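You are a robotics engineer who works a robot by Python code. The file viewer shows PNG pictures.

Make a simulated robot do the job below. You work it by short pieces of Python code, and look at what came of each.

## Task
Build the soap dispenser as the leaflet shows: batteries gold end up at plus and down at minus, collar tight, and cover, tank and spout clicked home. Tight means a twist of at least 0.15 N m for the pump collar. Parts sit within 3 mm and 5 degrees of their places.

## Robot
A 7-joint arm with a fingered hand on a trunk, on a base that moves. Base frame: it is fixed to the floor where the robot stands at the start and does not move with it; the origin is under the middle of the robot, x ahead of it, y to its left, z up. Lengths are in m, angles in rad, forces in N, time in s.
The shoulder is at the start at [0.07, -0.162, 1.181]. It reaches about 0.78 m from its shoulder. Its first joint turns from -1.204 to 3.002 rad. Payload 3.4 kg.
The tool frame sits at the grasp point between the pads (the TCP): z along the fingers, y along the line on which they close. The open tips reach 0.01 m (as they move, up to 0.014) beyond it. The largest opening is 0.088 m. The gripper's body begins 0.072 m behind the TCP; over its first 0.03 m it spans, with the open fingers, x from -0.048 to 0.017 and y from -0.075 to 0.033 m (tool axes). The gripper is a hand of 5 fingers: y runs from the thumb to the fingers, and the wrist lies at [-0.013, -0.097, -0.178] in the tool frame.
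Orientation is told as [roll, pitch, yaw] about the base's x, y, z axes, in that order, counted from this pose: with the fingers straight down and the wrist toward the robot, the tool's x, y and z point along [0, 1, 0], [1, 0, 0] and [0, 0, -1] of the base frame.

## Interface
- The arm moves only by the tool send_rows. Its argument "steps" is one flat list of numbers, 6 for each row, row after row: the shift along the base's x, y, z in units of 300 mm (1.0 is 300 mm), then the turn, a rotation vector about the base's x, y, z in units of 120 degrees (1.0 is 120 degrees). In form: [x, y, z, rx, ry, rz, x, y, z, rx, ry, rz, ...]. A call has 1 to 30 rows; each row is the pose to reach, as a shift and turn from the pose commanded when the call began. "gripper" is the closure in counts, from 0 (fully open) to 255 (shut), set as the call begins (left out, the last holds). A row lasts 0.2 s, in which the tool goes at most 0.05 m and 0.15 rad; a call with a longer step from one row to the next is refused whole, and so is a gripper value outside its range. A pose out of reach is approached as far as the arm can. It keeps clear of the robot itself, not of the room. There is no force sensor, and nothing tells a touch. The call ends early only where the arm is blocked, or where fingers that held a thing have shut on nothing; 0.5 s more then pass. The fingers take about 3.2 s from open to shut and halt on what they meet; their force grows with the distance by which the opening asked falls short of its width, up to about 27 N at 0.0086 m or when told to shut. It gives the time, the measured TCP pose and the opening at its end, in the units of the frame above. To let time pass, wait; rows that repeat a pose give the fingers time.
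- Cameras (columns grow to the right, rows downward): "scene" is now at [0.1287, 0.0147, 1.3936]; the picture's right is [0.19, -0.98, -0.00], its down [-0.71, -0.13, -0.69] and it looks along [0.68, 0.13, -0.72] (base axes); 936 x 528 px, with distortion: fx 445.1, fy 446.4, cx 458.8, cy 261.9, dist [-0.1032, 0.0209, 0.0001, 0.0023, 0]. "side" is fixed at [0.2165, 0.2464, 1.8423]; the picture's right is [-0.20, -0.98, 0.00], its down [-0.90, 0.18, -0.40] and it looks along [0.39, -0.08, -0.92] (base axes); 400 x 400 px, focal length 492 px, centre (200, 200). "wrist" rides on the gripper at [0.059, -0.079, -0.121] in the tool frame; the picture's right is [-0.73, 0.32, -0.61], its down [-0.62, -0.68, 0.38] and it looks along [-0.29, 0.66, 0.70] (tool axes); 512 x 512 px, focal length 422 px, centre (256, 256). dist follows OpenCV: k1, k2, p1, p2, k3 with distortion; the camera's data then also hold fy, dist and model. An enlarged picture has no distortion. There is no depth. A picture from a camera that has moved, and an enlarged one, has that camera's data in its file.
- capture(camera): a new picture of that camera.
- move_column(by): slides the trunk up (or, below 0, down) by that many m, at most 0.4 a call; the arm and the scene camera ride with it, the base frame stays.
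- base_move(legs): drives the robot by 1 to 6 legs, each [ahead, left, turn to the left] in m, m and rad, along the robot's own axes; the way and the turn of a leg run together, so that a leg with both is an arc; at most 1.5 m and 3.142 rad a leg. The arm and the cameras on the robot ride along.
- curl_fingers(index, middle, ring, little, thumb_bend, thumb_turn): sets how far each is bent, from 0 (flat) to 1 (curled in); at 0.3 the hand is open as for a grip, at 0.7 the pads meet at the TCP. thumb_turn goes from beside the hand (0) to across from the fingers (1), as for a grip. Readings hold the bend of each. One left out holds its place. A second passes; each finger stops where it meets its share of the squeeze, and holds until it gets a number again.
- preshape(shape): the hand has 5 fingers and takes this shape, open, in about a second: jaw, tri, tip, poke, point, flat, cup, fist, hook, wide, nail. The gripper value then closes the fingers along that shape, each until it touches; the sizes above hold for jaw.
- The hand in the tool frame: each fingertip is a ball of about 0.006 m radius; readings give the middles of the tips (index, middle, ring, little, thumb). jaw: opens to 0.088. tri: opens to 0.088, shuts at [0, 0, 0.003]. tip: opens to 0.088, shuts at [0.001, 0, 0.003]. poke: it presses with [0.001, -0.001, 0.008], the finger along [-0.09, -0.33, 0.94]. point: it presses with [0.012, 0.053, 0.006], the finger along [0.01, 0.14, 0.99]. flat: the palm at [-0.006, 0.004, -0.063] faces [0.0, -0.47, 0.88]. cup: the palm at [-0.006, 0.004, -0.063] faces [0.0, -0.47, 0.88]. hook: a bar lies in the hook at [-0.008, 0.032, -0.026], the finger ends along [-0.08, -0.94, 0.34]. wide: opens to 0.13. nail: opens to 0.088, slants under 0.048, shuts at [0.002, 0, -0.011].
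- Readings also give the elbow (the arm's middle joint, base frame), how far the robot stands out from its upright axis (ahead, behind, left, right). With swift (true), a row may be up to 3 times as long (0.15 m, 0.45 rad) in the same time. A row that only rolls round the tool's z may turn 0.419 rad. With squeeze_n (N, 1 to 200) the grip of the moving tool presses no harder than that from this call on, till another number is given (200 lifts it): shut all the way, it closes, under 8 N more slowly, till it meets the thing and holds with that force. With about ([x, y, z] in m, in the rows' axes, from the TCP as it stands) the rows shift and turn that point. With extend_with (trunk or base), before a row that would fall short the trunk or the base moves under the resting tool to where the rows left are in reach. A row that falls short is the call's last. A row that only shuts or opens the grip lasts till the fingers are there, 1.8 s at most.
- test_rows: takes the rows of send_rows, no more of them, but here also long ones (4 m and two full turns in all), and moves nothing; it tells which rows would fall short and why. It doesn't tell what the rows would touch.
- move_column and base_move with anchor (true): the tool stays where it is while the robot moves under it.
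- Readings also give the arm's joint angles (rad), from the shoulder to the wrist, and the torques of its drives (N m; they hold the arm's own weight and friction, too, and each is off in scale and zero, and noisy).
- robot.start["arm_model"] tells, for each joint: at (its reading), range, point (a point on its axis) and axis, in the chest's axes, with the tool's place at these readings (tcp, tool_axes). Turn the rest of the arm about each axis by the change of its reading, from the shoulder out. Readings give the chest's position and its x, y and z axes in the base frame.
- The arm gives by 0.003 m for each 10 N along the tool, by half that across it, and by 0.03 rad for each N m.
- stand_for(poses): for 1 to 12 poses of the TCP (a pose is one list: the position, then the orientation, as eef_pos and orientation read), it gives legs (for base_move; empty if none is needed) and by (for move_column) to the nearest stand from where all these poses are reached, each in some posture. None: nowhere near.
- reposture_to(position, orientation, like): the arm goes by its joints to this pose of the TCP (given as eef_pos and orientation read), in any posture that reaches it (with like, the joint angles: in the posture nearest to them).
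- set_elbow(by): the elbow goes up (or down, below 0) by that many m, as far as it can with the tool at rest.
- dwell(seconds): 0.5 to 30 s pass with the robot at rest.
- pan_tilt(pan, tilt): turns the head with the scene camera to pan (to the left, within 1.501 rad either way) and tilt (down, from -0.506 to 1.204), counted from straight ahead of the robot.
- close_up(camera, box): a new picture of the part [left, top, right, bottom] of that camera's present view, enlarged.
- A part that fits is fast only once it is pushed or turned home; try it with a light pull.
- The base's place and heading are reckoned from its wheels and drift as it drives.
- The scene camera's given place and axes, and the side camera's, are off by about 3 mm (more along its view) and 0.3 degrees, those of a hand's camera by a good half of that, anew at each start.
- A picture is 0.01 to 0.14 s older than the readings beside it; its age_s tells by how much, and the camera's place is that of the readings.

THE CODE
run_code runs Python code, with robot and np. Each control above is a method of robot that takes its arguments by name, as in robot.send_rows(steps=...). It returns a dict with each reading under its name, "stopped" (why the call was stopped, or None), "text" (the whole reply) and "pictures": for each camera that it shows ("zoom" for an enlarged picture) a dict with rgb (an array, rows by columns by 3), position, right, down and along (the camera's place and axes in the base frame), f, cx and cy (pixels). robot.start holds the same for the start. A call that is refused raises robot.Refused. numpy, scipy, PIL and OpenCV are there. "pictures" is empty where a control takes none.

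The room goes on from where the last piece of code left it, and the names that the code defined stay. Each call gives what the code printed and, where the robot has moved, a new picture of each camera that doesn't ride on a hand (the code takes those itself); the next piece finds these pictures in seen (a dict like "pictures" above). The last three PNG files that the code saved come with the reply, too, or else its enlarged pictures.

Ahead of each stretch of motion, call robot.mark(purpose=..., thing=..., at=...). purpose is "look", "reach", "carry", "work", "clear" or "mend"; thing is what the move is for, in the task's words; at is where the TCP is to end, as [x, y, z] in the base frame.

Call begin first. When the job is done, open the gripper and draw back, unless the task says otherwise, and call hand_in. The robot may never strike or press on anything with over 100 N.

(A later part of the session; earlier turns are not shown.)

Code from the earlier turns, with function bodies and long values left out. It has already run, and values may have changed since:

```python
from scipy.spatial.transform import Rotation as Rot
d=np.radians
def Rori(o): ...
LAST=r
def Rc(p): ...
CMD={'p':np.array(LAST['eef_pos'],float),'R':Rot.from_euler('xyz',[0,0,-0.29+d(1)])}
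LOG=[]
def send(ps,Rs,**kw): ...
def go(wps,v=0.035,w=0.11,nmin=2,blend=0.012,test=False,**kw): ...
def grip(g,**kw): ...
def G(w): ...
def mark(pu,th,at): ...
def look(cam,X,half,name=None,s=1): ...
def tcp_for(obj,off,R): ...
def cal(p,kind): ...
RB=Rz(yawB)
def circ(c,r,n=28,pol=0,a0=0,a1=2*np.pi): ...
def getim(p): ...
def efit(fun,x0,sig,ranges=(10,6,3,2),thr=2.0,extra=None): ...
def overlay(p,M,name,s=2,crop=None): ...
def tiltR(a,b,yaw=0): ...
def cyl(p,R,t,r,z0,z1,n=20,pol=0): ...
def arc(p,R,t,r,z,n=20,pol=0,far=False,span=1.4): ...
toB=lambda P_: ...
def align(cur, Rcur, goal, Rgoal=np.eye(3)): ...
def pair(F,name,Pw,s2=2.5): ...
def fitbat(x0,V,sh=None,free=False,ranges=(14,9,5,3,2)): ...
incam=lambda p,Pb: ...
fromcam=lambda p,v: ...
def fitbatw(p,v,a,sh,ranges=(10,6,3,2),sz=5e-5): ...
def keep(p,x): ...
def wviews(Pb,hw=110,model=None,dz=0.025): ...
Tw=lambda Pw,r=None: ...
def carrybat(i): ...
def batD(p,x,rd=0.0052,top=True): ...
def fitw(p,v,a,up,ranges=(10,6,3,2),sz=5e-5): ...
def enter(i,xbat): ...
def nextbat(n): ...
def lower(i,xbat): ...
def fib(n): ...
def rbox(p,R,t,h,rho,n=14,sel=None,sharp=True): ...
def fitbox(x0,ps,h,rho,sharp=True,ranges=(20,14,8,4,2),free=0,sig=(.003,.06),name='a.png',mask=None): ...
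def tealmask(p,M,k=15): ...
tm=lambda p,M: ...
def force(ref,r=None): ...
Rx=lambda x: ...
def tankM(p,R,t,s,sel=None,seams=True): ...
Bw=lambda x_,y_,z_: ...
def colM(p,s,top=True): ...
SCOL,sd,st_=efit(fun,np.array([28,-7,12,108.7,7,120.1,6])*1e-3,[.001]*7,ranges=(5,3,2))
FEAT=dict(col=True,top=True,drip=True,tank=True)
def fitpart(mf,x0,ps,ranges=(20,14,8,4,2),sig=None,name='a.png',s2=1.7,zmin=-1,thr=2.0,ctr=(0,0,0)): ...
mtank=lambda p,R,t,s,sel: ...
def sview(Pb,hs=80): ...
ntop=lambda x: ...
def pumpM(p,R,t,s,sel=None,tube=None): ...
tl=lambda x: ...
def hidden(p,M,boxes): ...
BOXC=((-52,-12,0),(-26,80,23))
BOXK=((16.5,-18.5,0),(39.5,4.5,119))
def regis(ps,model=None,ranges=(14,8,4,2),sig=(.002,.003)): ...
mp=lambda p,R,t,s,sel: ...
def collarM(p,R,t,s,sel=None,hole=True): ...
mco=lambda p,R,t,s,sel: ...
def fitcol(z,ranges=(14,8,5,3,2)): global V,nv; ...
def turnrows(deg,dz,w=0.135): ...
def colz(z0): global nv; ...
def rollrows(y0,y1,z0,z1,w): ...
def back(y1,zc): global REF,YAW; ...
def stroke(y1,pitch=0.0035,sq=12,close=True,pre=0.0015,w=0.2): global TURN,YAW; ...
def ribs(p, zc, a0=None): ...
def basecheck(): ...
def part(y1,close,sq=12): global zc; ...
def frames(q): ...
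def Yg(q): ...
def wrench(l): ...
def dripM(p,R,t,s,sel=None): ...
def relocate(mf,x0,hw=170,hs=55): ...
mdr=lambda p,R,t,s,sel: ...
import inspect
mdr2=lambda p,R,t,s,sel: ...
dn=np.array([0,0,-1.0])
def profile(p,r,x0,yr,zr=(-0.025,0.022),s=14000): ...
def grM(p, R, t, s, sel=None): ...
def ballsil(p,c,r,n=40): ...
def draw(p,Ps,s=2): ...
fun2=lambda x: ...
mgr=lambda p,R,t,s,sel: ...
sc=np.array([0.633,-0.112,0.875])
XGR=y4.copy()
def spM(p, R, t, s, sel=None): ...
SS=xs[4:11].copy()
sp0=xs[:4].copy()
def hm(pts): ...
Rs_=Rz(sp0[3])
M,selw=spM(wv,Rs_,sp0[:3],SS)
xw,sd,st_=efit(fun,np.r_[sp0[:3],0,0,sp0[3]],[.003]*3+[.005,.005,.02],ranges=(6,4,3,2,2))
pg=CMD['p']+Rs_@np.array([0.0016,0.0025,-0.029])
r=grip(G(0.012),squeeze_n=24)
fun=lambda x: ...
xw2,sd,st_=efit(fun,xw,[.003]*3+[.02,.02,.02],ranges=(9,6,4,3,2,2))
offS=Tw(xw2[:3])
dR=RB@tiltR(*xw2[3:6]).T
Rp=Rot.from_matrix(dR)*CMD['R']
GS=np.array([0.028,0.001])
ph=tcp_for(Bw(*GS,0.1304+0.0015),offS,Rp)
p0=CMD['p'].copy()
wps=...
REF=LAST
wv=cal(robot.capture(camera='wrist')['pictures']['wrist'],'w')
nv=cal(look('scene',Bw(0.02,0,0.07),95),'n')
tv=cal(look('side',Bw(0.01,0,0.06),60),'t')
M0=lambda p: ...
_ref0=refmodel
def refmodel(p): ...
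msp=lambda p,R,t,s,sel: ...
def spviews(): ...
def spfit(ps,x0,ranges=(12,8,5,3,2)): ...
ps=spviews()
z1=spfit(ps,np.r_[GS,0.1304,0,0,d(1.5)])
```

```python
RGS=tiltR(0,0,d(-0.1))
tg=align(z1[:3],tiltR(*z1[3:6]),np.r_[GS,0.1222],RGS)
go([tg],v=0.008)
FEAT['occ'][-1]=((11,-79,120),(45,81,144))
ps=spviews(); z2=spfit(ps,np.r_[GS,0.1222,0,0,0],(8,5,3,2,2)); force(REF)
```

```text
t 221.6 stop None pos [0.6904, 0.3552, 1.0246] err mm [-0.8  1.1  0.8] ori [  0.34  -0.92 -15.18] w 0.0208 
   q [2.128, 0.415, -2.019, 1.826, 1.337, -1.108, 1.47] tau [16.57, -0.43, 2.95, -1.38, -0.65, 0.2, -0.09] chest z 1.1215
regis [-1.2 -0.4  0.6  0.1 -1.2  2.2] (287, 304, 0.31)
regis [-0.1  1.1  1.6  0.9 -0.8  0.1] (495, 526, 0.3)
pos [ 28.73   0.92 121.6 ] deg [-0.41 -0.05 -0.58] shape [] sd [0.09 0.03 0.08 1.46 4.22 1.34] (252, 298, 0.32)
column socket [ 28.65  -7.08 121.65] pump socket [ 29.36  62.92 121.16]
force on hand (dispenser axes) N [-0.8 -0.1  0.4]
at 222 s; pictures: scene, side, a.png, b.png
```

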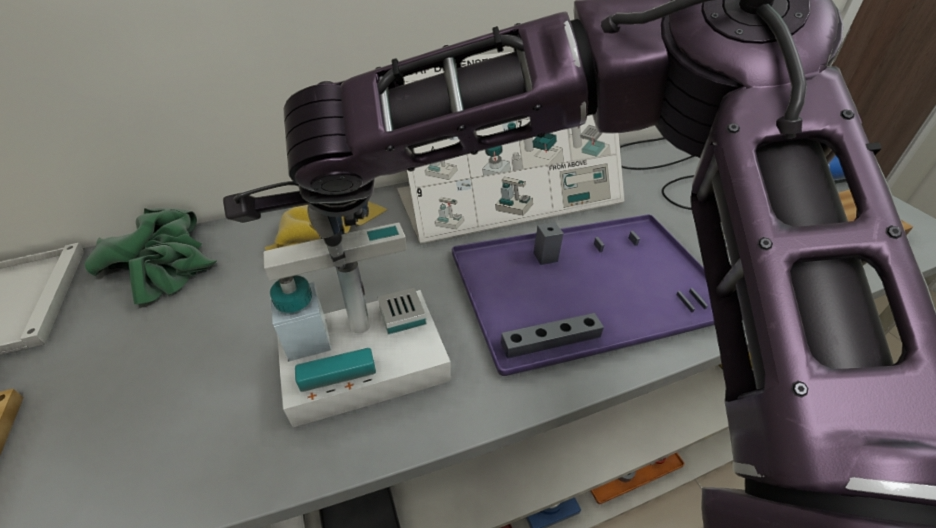

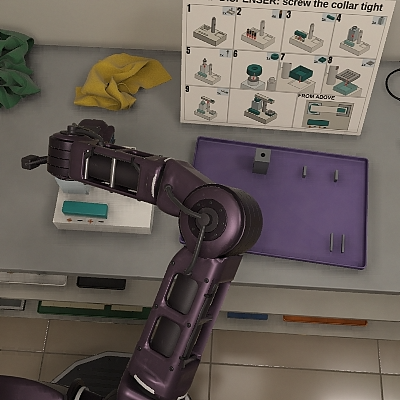

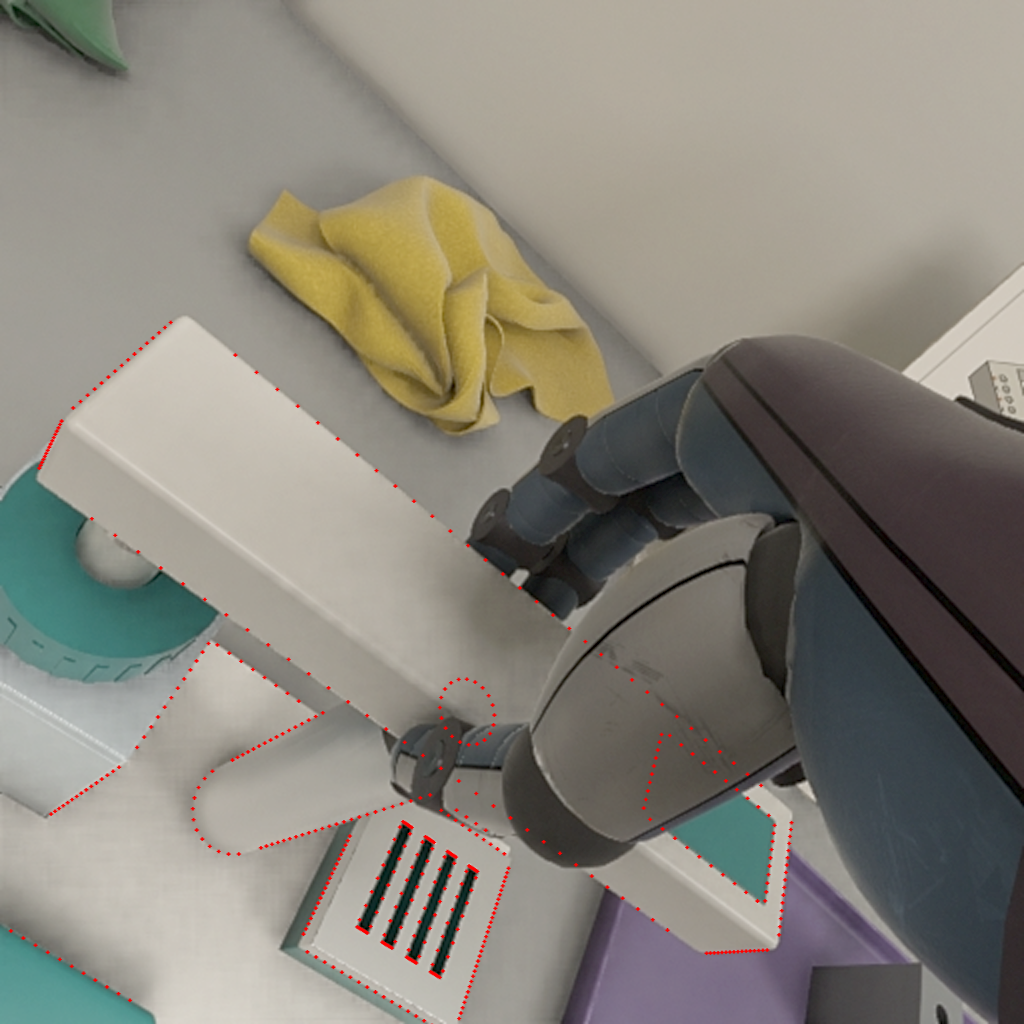

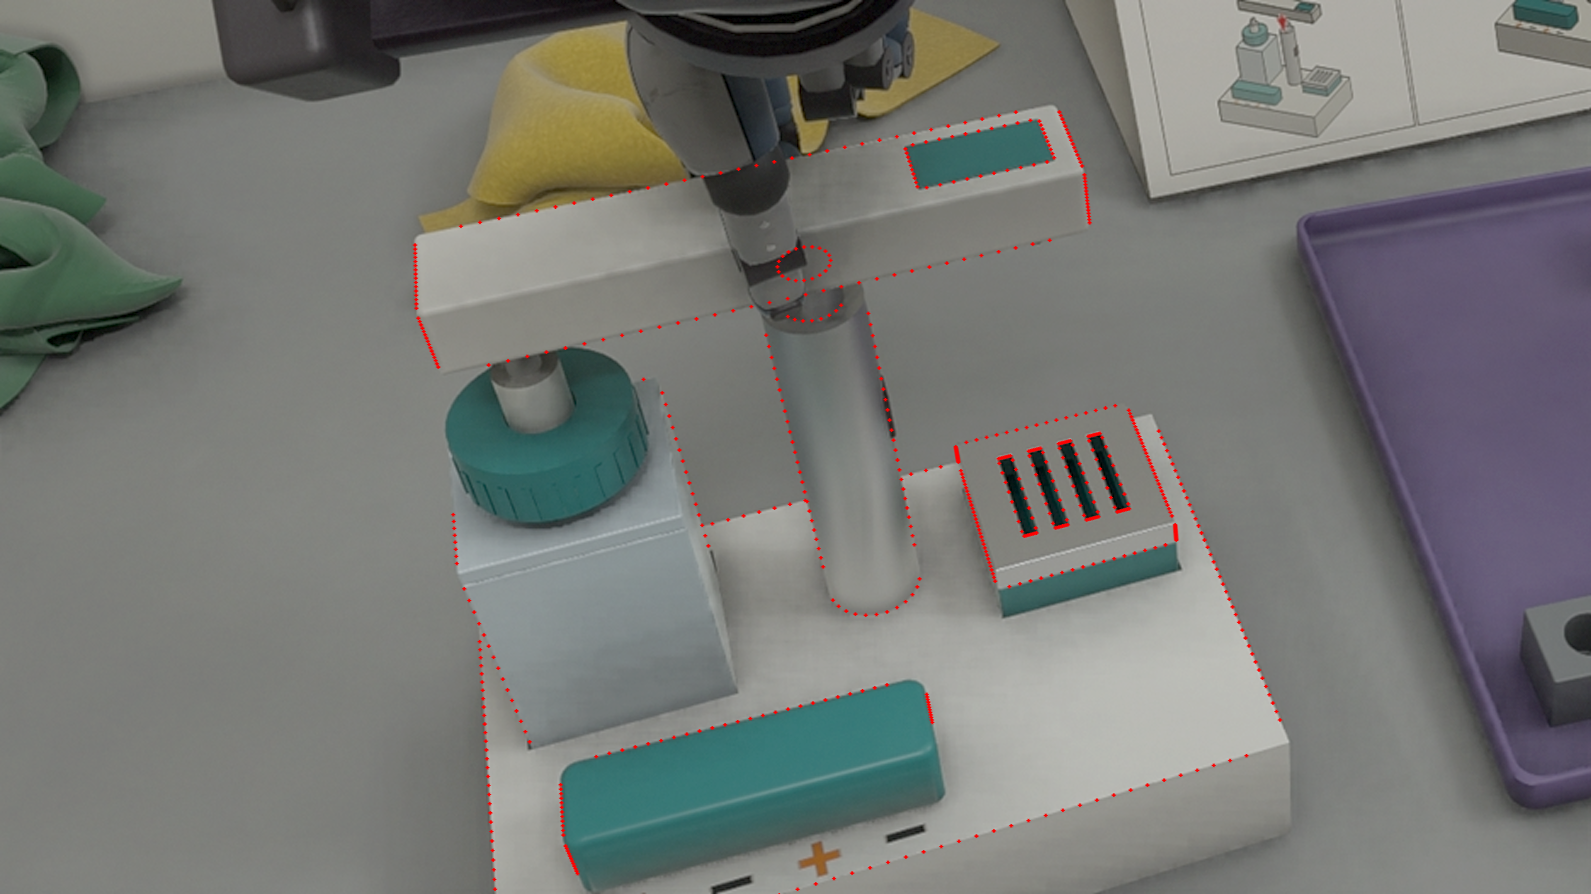

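```python
REF=LAST; FEAT['top']=False
tg=align(z2[:3],tiltR(z2[3]*0.7,0,z2[5]),np.r_[GS[0]+0.0001,GS[1],0.1206],RGS)
send([tg[0],tg[0]+dn*0.0012,tg[0]+dn*0.003,tg[0]+dn*0.0048,tg[0]+dn*0.0064],[tg[1]]*5)
FEAT['occ'][-1]=((11,-79,112),(45,81,138))
force(REF); print(np.round(wrench(LOG[-1])[0],2))
ps=spviews(); z3=spfit(ps,np.r_[GS,0.1152,0,0,0],(10,7,5,3,2,2))
```

```text
t 223.1 stop None pos [0.6909, 0.3536, 1.0161] err mm [ 0.3 -0.6 -0.3] ori [  0.46  -0.86 -14.78] w 0.0208 
   q [2.112, 0.419, -2.025, 1.834, 1.316, -1.098, 1.477] tau [16.58, -0.28, 2.99, -1.37, -0.69, 0.18, -0.09] chest z 1.1215
force on hand (dispenser axes) N [-0.   0.1 -0.2]
[-1.09 -0.33  0.54 -0.01  0.06 -0.05]
regis [ 0.7 -0.9  0.2  2.3 -1.2  3. ] (269, 280, 0.35)
regis [-0.1  1.4  1.7  1.5 -0.8  0.4] (477, 510, 0.29)
pos [ 28.25   1.3  113.77] deg [ 1.32 -0.13 -1.98] shape [] sd [0.09 0.03 0.08 1.5  4.14 1.34] (265, 293, 0.32)
column socket [ 27.97  -6.7  113.58] pump socket [ 30.39  63.24 115.2 ]
at 223 s; pictures: scene, side, a.png, b.png
```

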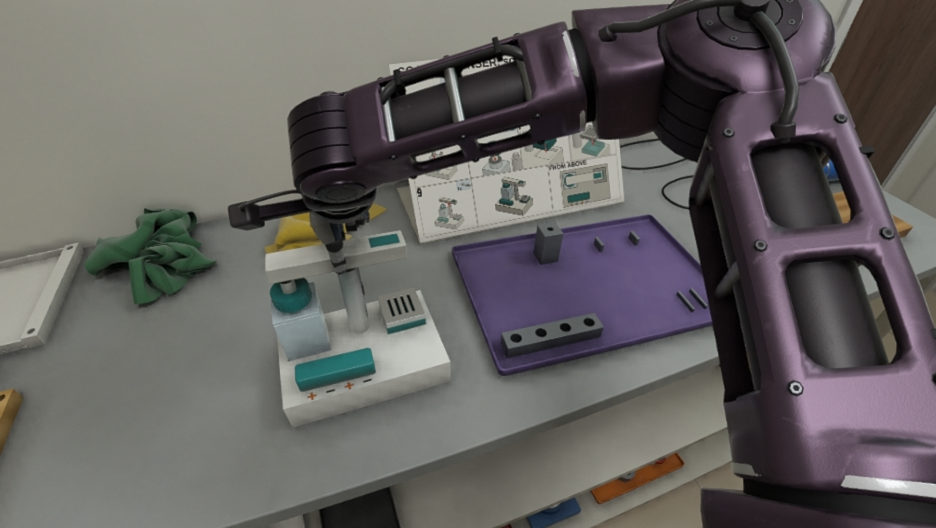

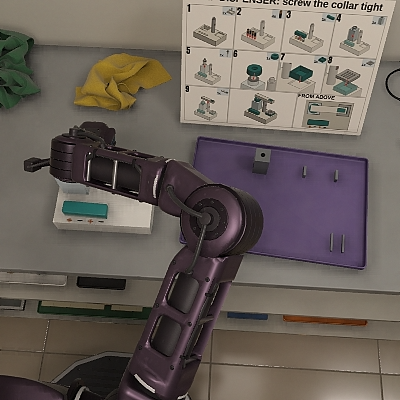

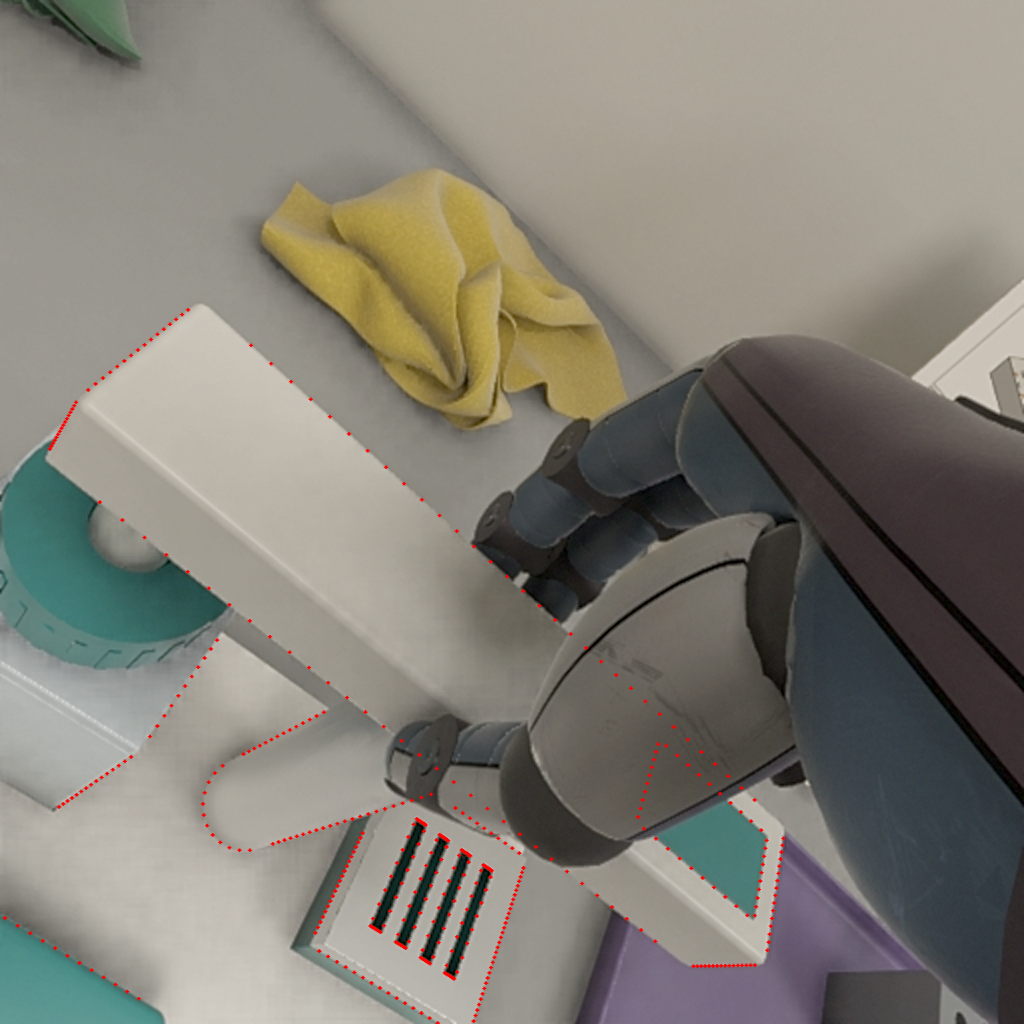

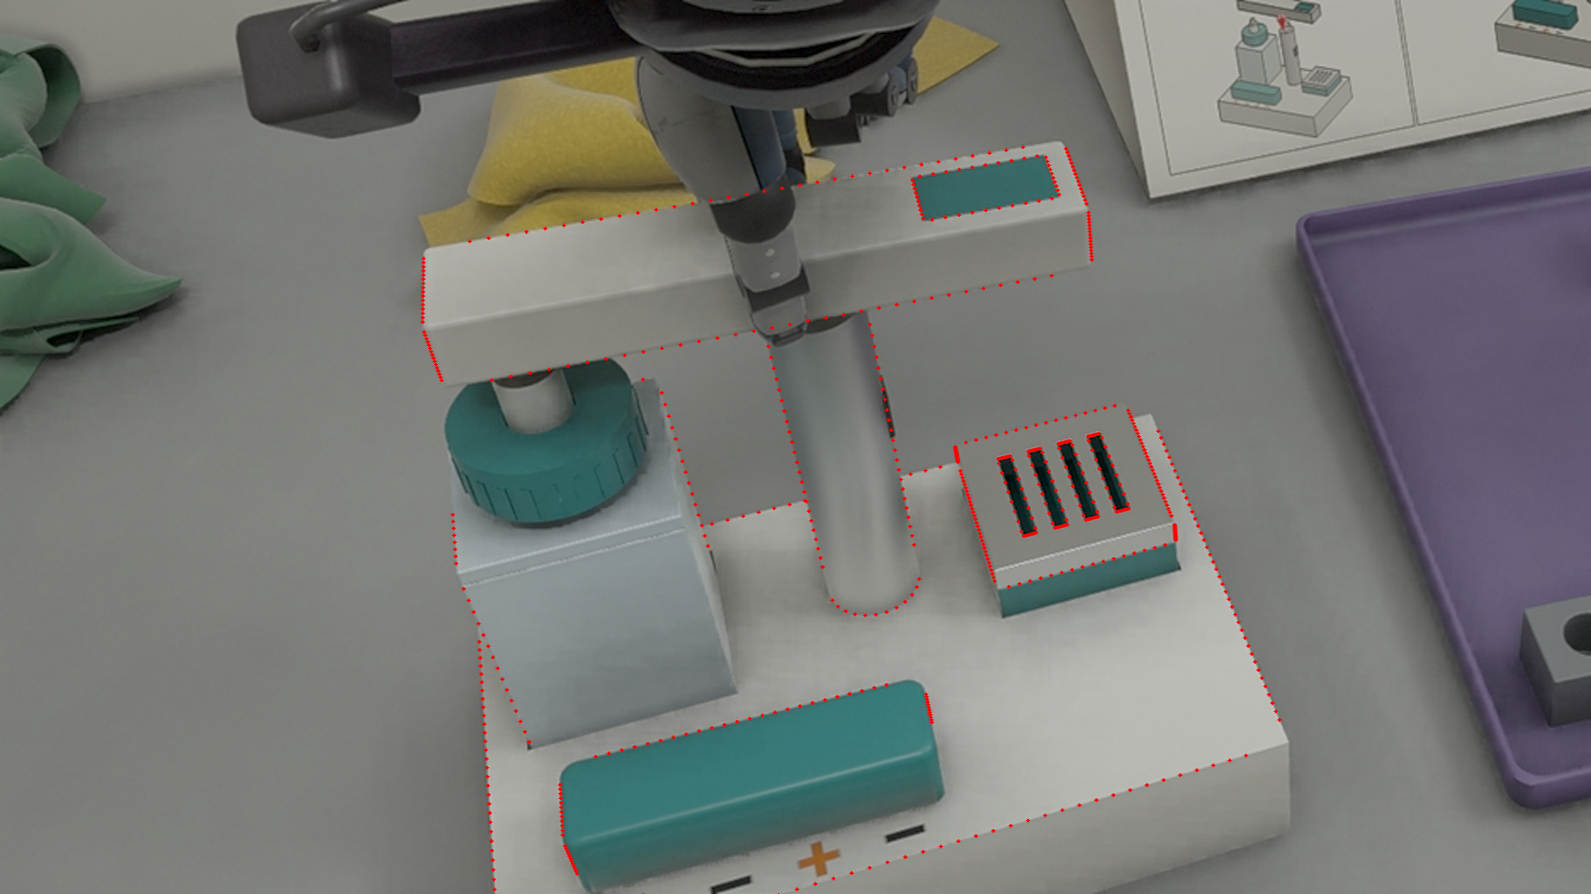

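```python
def wonly(p,x0,sig=(.003,.05)):
    sel=spM(p,RB@tiltR(*x0[3:6]),Bw(*x0[:3]),SS)[1]
    fun=lambda x:[(p,spM(p,RB@tiltR(*x[3:6]),Bw(*x[:3]),SS,sel)[0])]
    x,sd,st_=efit(fun,x0,[sig[0]]*3+[sig[1]]*3,ranges=(5,3,2,2)); print(np.round(x[:3]*1e3,2),np.round(np.degrees(x[3:]),2),np.round(sd*1e3,2),st_); return x
def incam(p,x):
    Rc_=Rc(p); return Rc_.T@(Bw(*x[:3])-p['position']),Rc_.T@RB@tiltR(*x[3:6])
xa=wonly(wv,z1); xb=wonly(ps[0],z3); xc=wonly(ps[1],z3)
ta,Ra=incam(wv,xa); tb,Rb_=incam(ps[0],xb)
print('in-hand change: shift',np.round(Ra.T@(tb-ta)*1e3,2),'rot',np.round(Rot.from_matrix(Ra.T@Rb_).as_rotvec(degrees=True),2))
w0_=cal(robot.capture(camera='wrist')['pictures']['wrist'],'w')
dRr=Rc(ps[0])@Rc(w0_).T; tcp=ps[0]['position']+dRr@(np.array(LAST['eef_pos'])-w0_['position']); print('tcp B',np.round(toB(tcp)*1e3,2),np.round(toB(CMD['p'])*1e3,2))
look('scene',Bw(0.028,0.035,0.108),44,'a.png',1.7); look('wrist',Bw(0.02,0.063,0.108),60,'b.png',2)
```

```text
[ 27.25   0.72 132.08] [-0.13 -0.01  2.19] [0.13 0.04 0.17 3.1  5.75 2.06] (126, 137, 0.23)
[ 27.96   1.13 113.98] [ 1.72  0.03 -1.7 ] [0.14 0.04 0.17 3.16 5.55 2.17] (123, 132, 0.24)
[ 28.79   1.32 113.47] [ 1.5  -0.5  -1.73] [0.21 0.04 0.15 3.85 5.78 4.84] (145, 161, 0.23)
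in-hand change: shift [-0.27  0.45  0.08] rot [ 1.6  -0.21 -2.03]
tcp B [ 29.12   0.71 129.9 ] [ 27.49   0.86 129.59]
at 223 s; pictures: a.png, b.png
```

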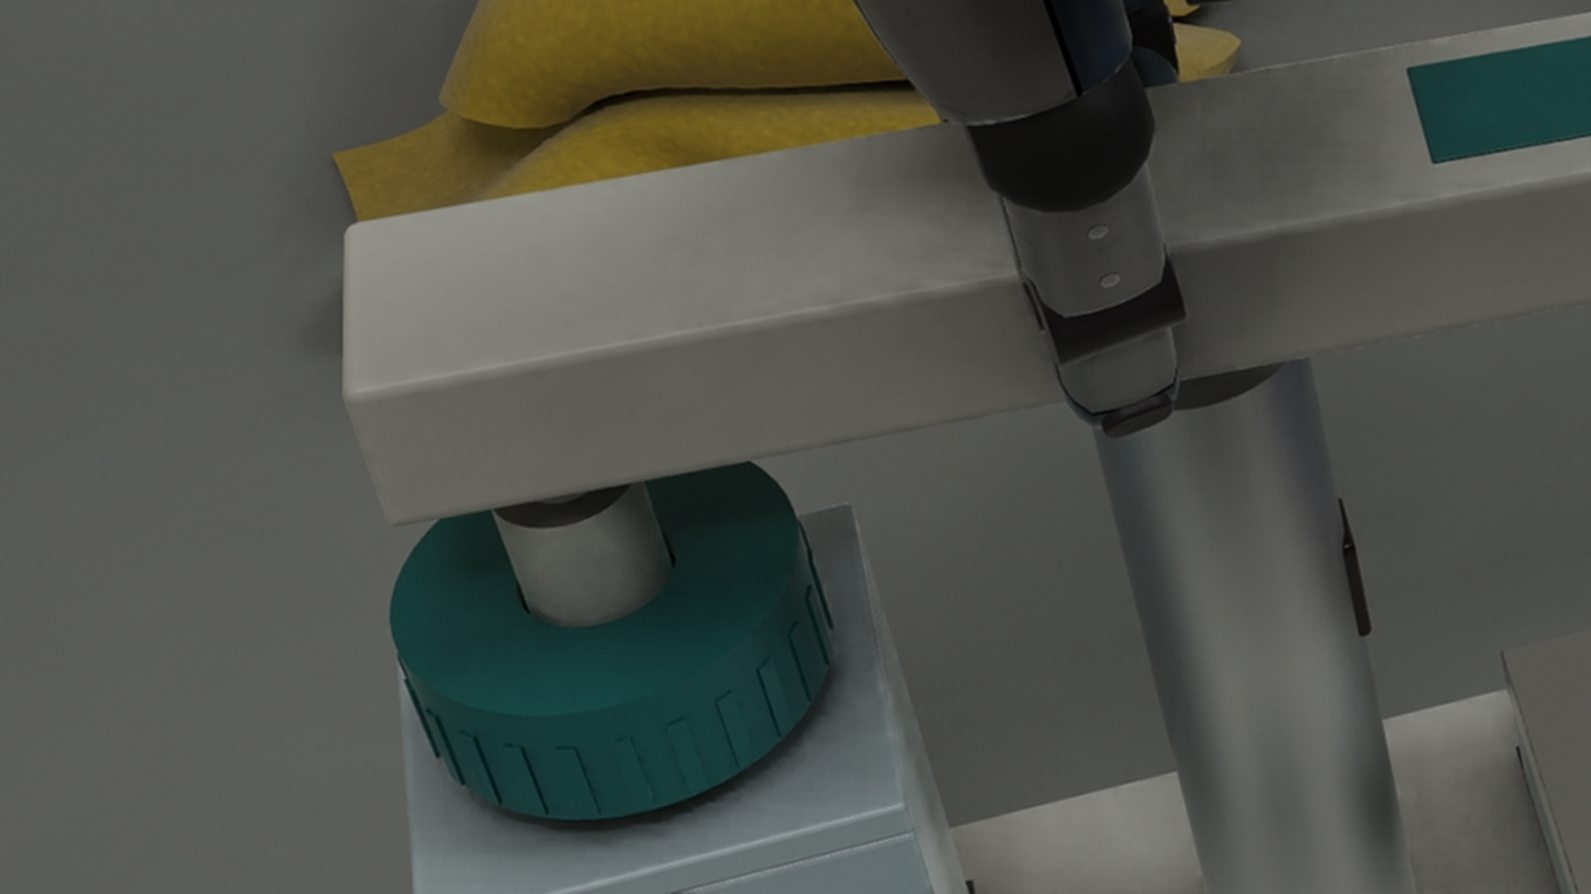

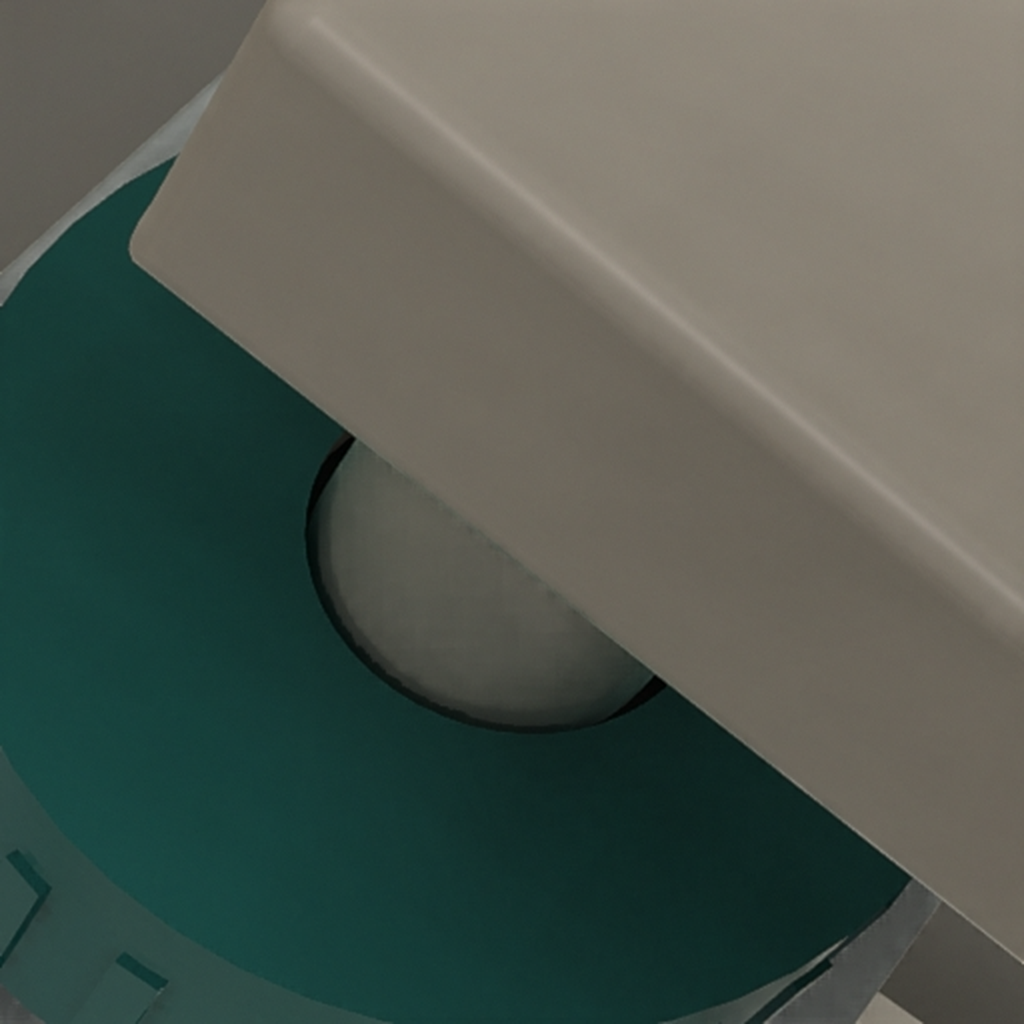

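```python
p=CMD['p']+RB@np.array([-0.0002,0.0007,-0.0028])
go([p],v=0.008)
FEAT['occ'][-1]=((11,-79,108),(45,81,135))
force(REF); print(np.round(wrench(LOG[-1])[0],2))
ps=spviews(); z4=spfit(ps,np.r_[GS,0.111,d(0.5),0,d(-1)],(10,7,5,3,2,2))
xb=wonly(ps[0],z4); tb,Rb_=incam(ps[0],xb); print('in-hand change: shift',np.round(Ra.T@(tb-ta)*1e3,2),'rot',np.round(Rot.from_matrix(Ra.T@Rb_).as_rotvec(degrees=True),2))
```

```text
t 223.6 stop None pos [0.6901, 0.3549, 1.0141] err mm [-0.5 -0.   0.5] ori [  0.46  -0.86 -14.78] w 0.0208 
   q [2.107, 0.417, -2.026, 1.836, 1.307, -1.096, 1.484] tau [16.64, -0.23, 3.44, -1.36, -0.54, 0.19, 0.01] chest z 1.1215
force on hand (dispenser axes) N [ 1.  -0.1 -1.2]
[-0.22 -0.69 -0.5  -0.01  0.01  0.06]
regis [-0.2  0.7  1.9  1.7 -1.4  2.7] (265, 270, 0.34)
regis [-0.2  1.   1.7  0.6 -0.7  0.4] (467, 496, 0.3)
pos [ 28.28   1.44 110.65] deg [-0.27 -0.24 -1.23] shape [] sd [0.09 0.03 0.08 1.45 4.1  1.3 ] (252, 284, 0.35)
column socket [ 28.11  -6.56 110.69] pump socket [ 29.61  63.42 110.37]
[ 27.9    1.19 111.  ] [ 0.31  0.   -0.8 ] [0.13 0.04 0.17 3.26 5.5  2.15] (126, 135, 0.23)
in-hand change: shift [-0.27  0.53  0.09] rot [ 0.13 -0.21 -1.11]
at 224 s; pictures: scene, side, a.png, b.png
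```

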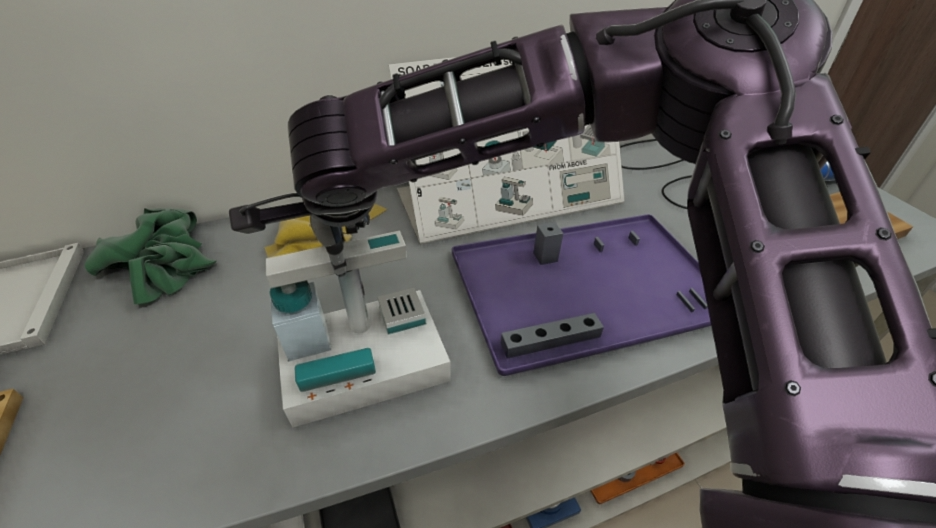

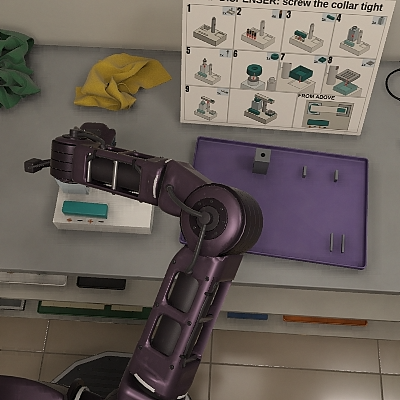

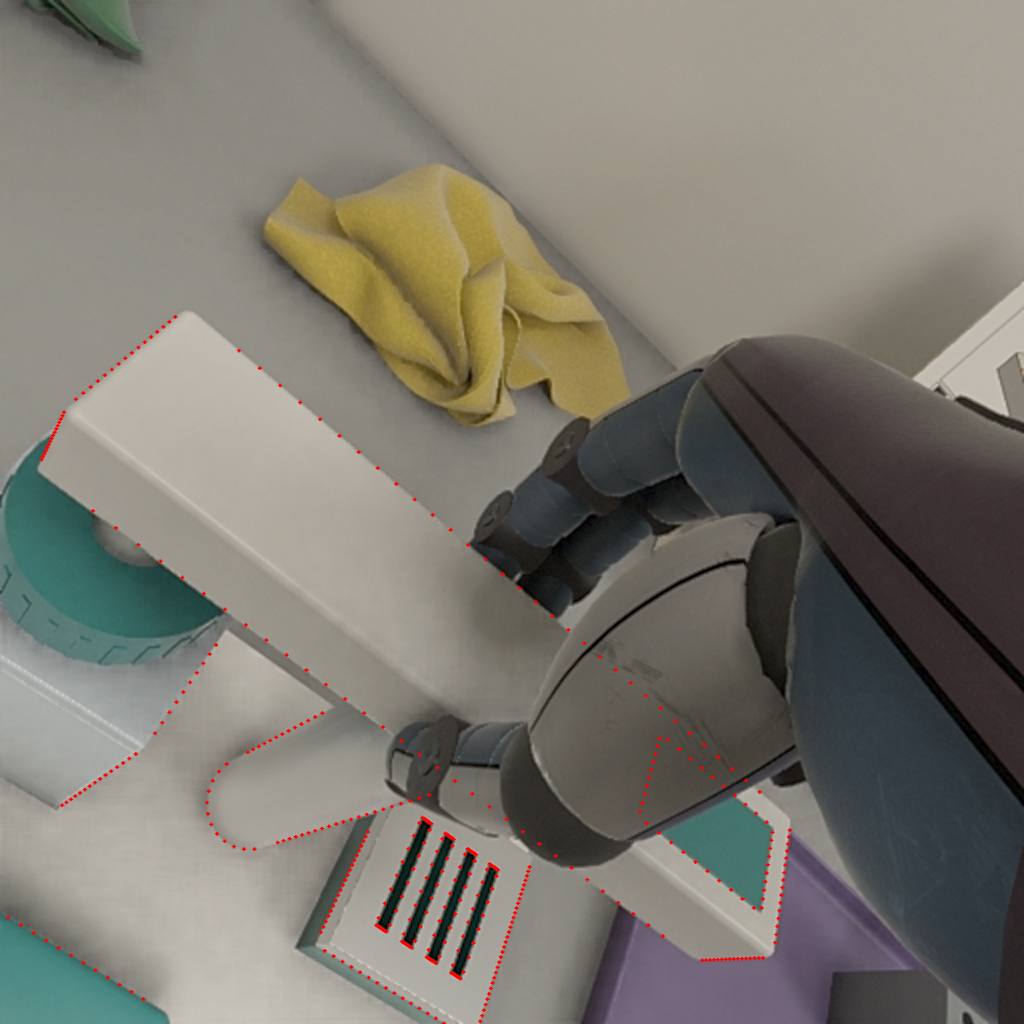

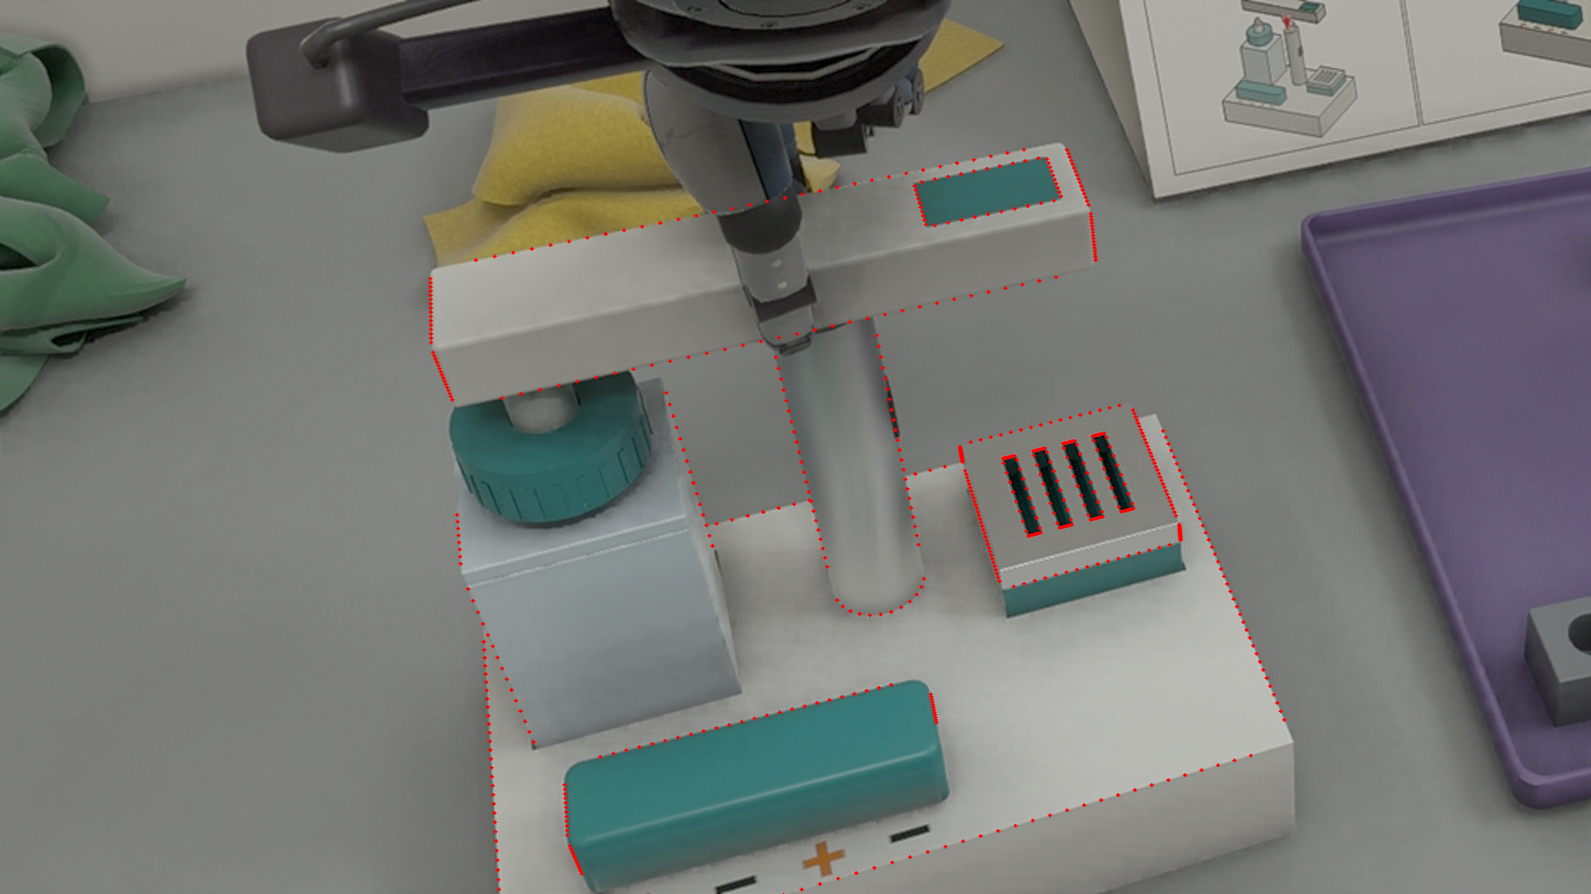

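```python
REF=LAST; PN=CMD['p']+dn*0.0024; RN=Rot.from_euler('z',0.6,degrees=True)*CMD['R']
mark('work','spout',PN)
send([PN+dn*k for k in(-0.001,0.001,0.003,0.005,0.007,0.0085)],[RN]*6)
FEAT['occ'][-1]=((11,-79,106),(45,81,131))
force(REF); print(np.round(wrench(LOG[-1])[0],2))
ps=spviews(); z5=spfit(ps,np.r_[GS,0.1088,0,0,d(-0.6)],(10,7,5,3,2,2))
xb=wonly(ps[0],z5); tb,Rb_=incam(ps[0],xb); print('in-hand change: shift',np.round(Ra.T@(tb-ta)*1e3,2),'rot',np.round(Rot.from_matrix(Ra.T@Rb_).as_rotvec(degrees=True),2))
```

```text
t 225.0 stop None pos [0.6896, 0.3547, 1.0092] err mm [-1.  -0.2  6.5] ori [  0.63  -1.09 -14.32] w 0.021 
   q [2.093, 0.421, -2.028, 1.841, 1.286, -1.089, 1.491] tau [8.35, -1.52, 1.12, 1.14, 1.22, 0.56, -0.11] chest z 1.1214
force on hand (dispenser axes) N [ 2.9 -3.1 12.5]
[ 3.02 -2.82 10.99 -0.12 -0.17 -0.08]
regis [-0.5  0.5  0.7  2.  -1.4  2.9] (262, 268, 0.33)
regis [-0.2  0.9  1.7  0.5 -0.5  0.2] (472, 496, 0.31)
pos [ 28.39   0.91 107.46] deg [-0.35  0.02  0.12] shape [] sd [0.09 0.03 0.08 1.52 4.18 1.41] (264, 293, 0.35)
column socket [ 28.41  -7.09 107.51] pump socket [ 28.26  62.91 107.08]
[ 27.93   0.72 107.95] [0.26 0.19 0.6 ] [0.13 0.04 0.17 3.15 5.59 2.16] (130, 136, 0.27)
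in-hand change: shift [-0.2  -0.03  1.14] rot [-0.06  0.26 -0.17]
at 225 s; pictures: scene, side, a.png, b.png
```

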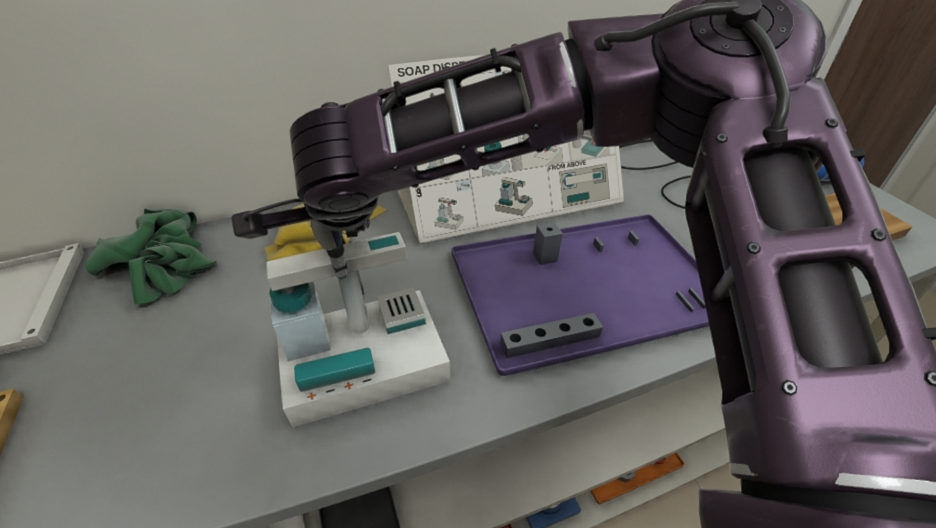

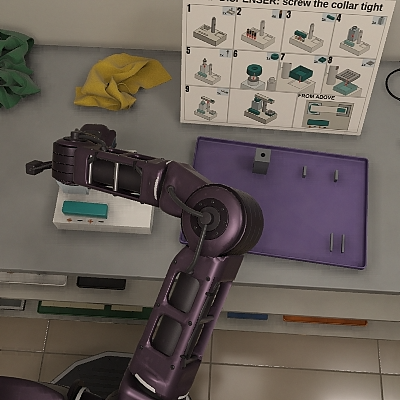

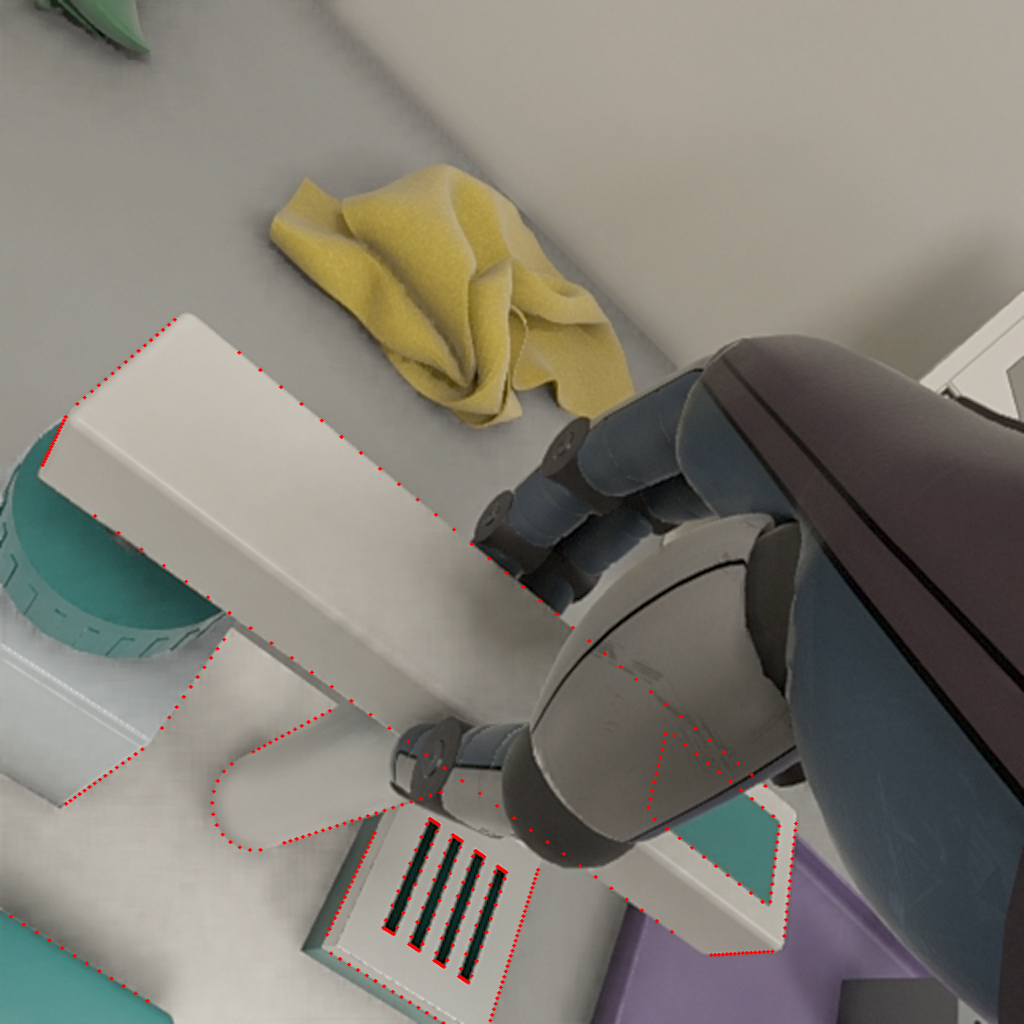

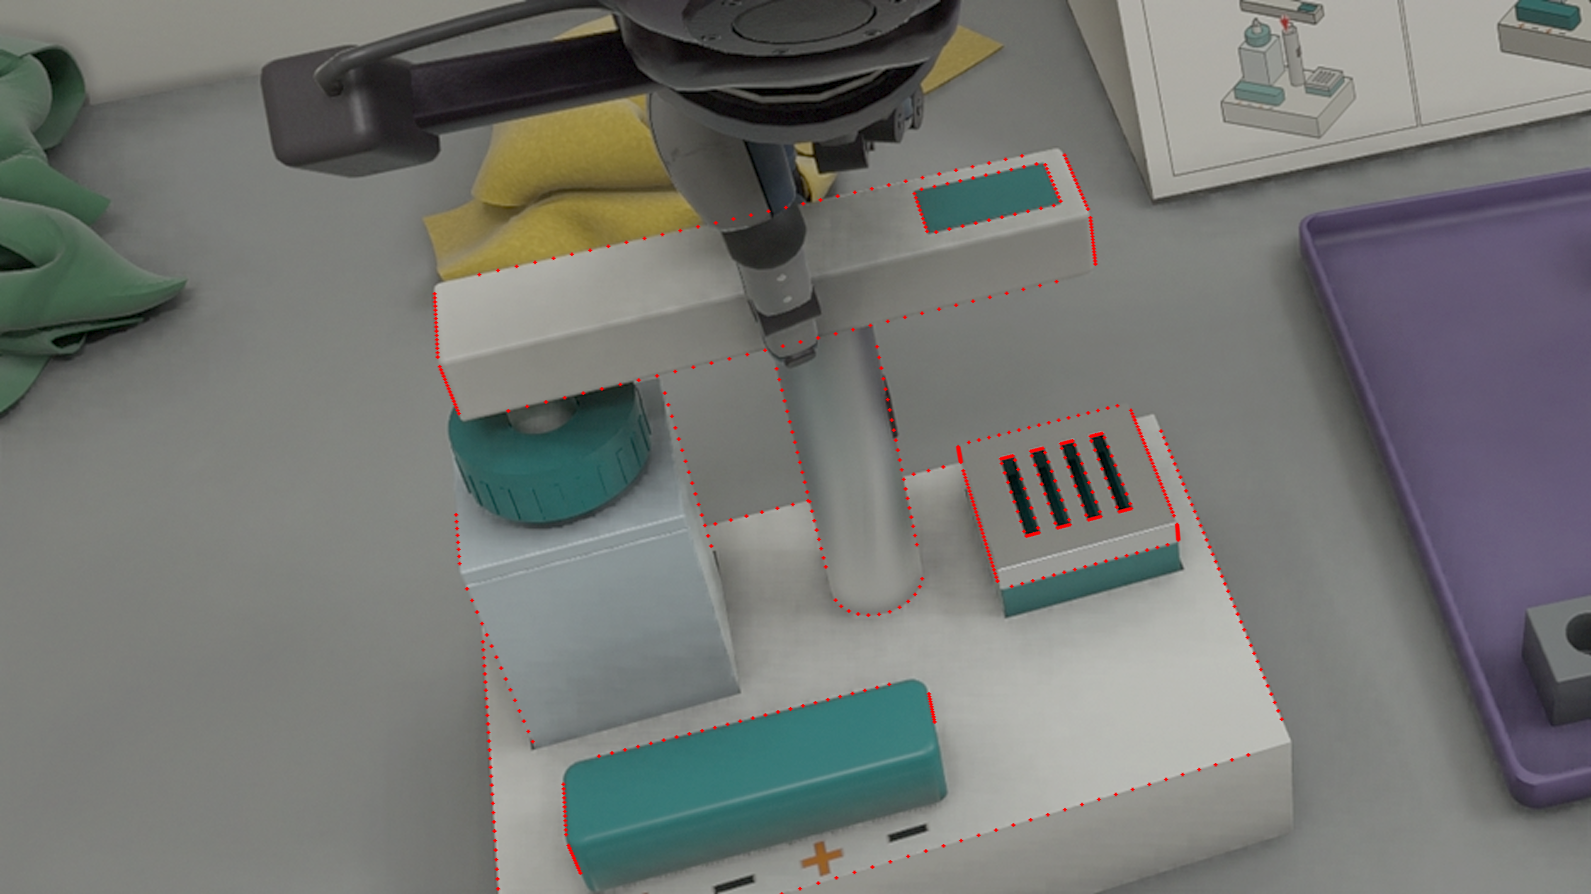

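```python
send([PN+dn*k for k in(0.005,0.0015,-0.0005,-0.0022)],[RN]*4)
force(REF); print(np.round(wrench(LOG[-1])[0],2))
ps=spviews(); z6=spfit(ps,np.r_[GS,0.1085,0,0,0],(10,7,5,3,2,2))
xb=wonly(ps[0],z6); tb,Rb_=incam(ps[0],xb); print('in-hand change: shift',np.round(Ra.T@(tb-ta)*1e3,2),'rot',np.round(Rot.from_matrix(Ra.T@Rb_).as_rotvec(degrees=True),2))
```

```text
t 226.0 stop None pos [0.6907, 0.3546, 1.0101] err mm [ 0.1 -0.3 -3.3] ori [  0.29  -0.52 -14.27] w 0.0209 
   q [2.098, 0.422, -2.021, 1.84, 1.304, -1.098, 1.478] tau [21.0, 0.34, 4.91, -1.15, -0.78, 0.53, -0.05] chest z 1.1195
force on hand (dispenser axes) N [ 2.2 -0.3 -6. ]
[ 2.46  0.15 -6.26 -0.19  0.12 -0.17]
regis [-1.1  0.8  0.6  1.8 -1.6  3.2] (264, 271, 0.34)
regis [-0.   1.2  1.6  1.1 -0.9  0.3] (461, 490, 0.29)
pos [ 28.47   0.93 107.38] deg [-0.28  0.06  0.18] shape [] sd [0.09 0.03 0.08 1.5  4.24 1.35] (259, 298, 0.35)
column socket [ 28.49  -7.07 107.42] pump socket [ 28.27  62.93 107.08]
[ 28.13   0.71 107.69] [0.19 0.25 0.54] [0.13 0.04 0.18 3.28 5.59 2.2 ] (124, 134, 0.22)
in-hand change: shift [-0.07  0.09 -0.2 ] rot [ 0.03 -0.3  -0.22]
at 226 s; pictures: scene, side, a.png, b.png
```

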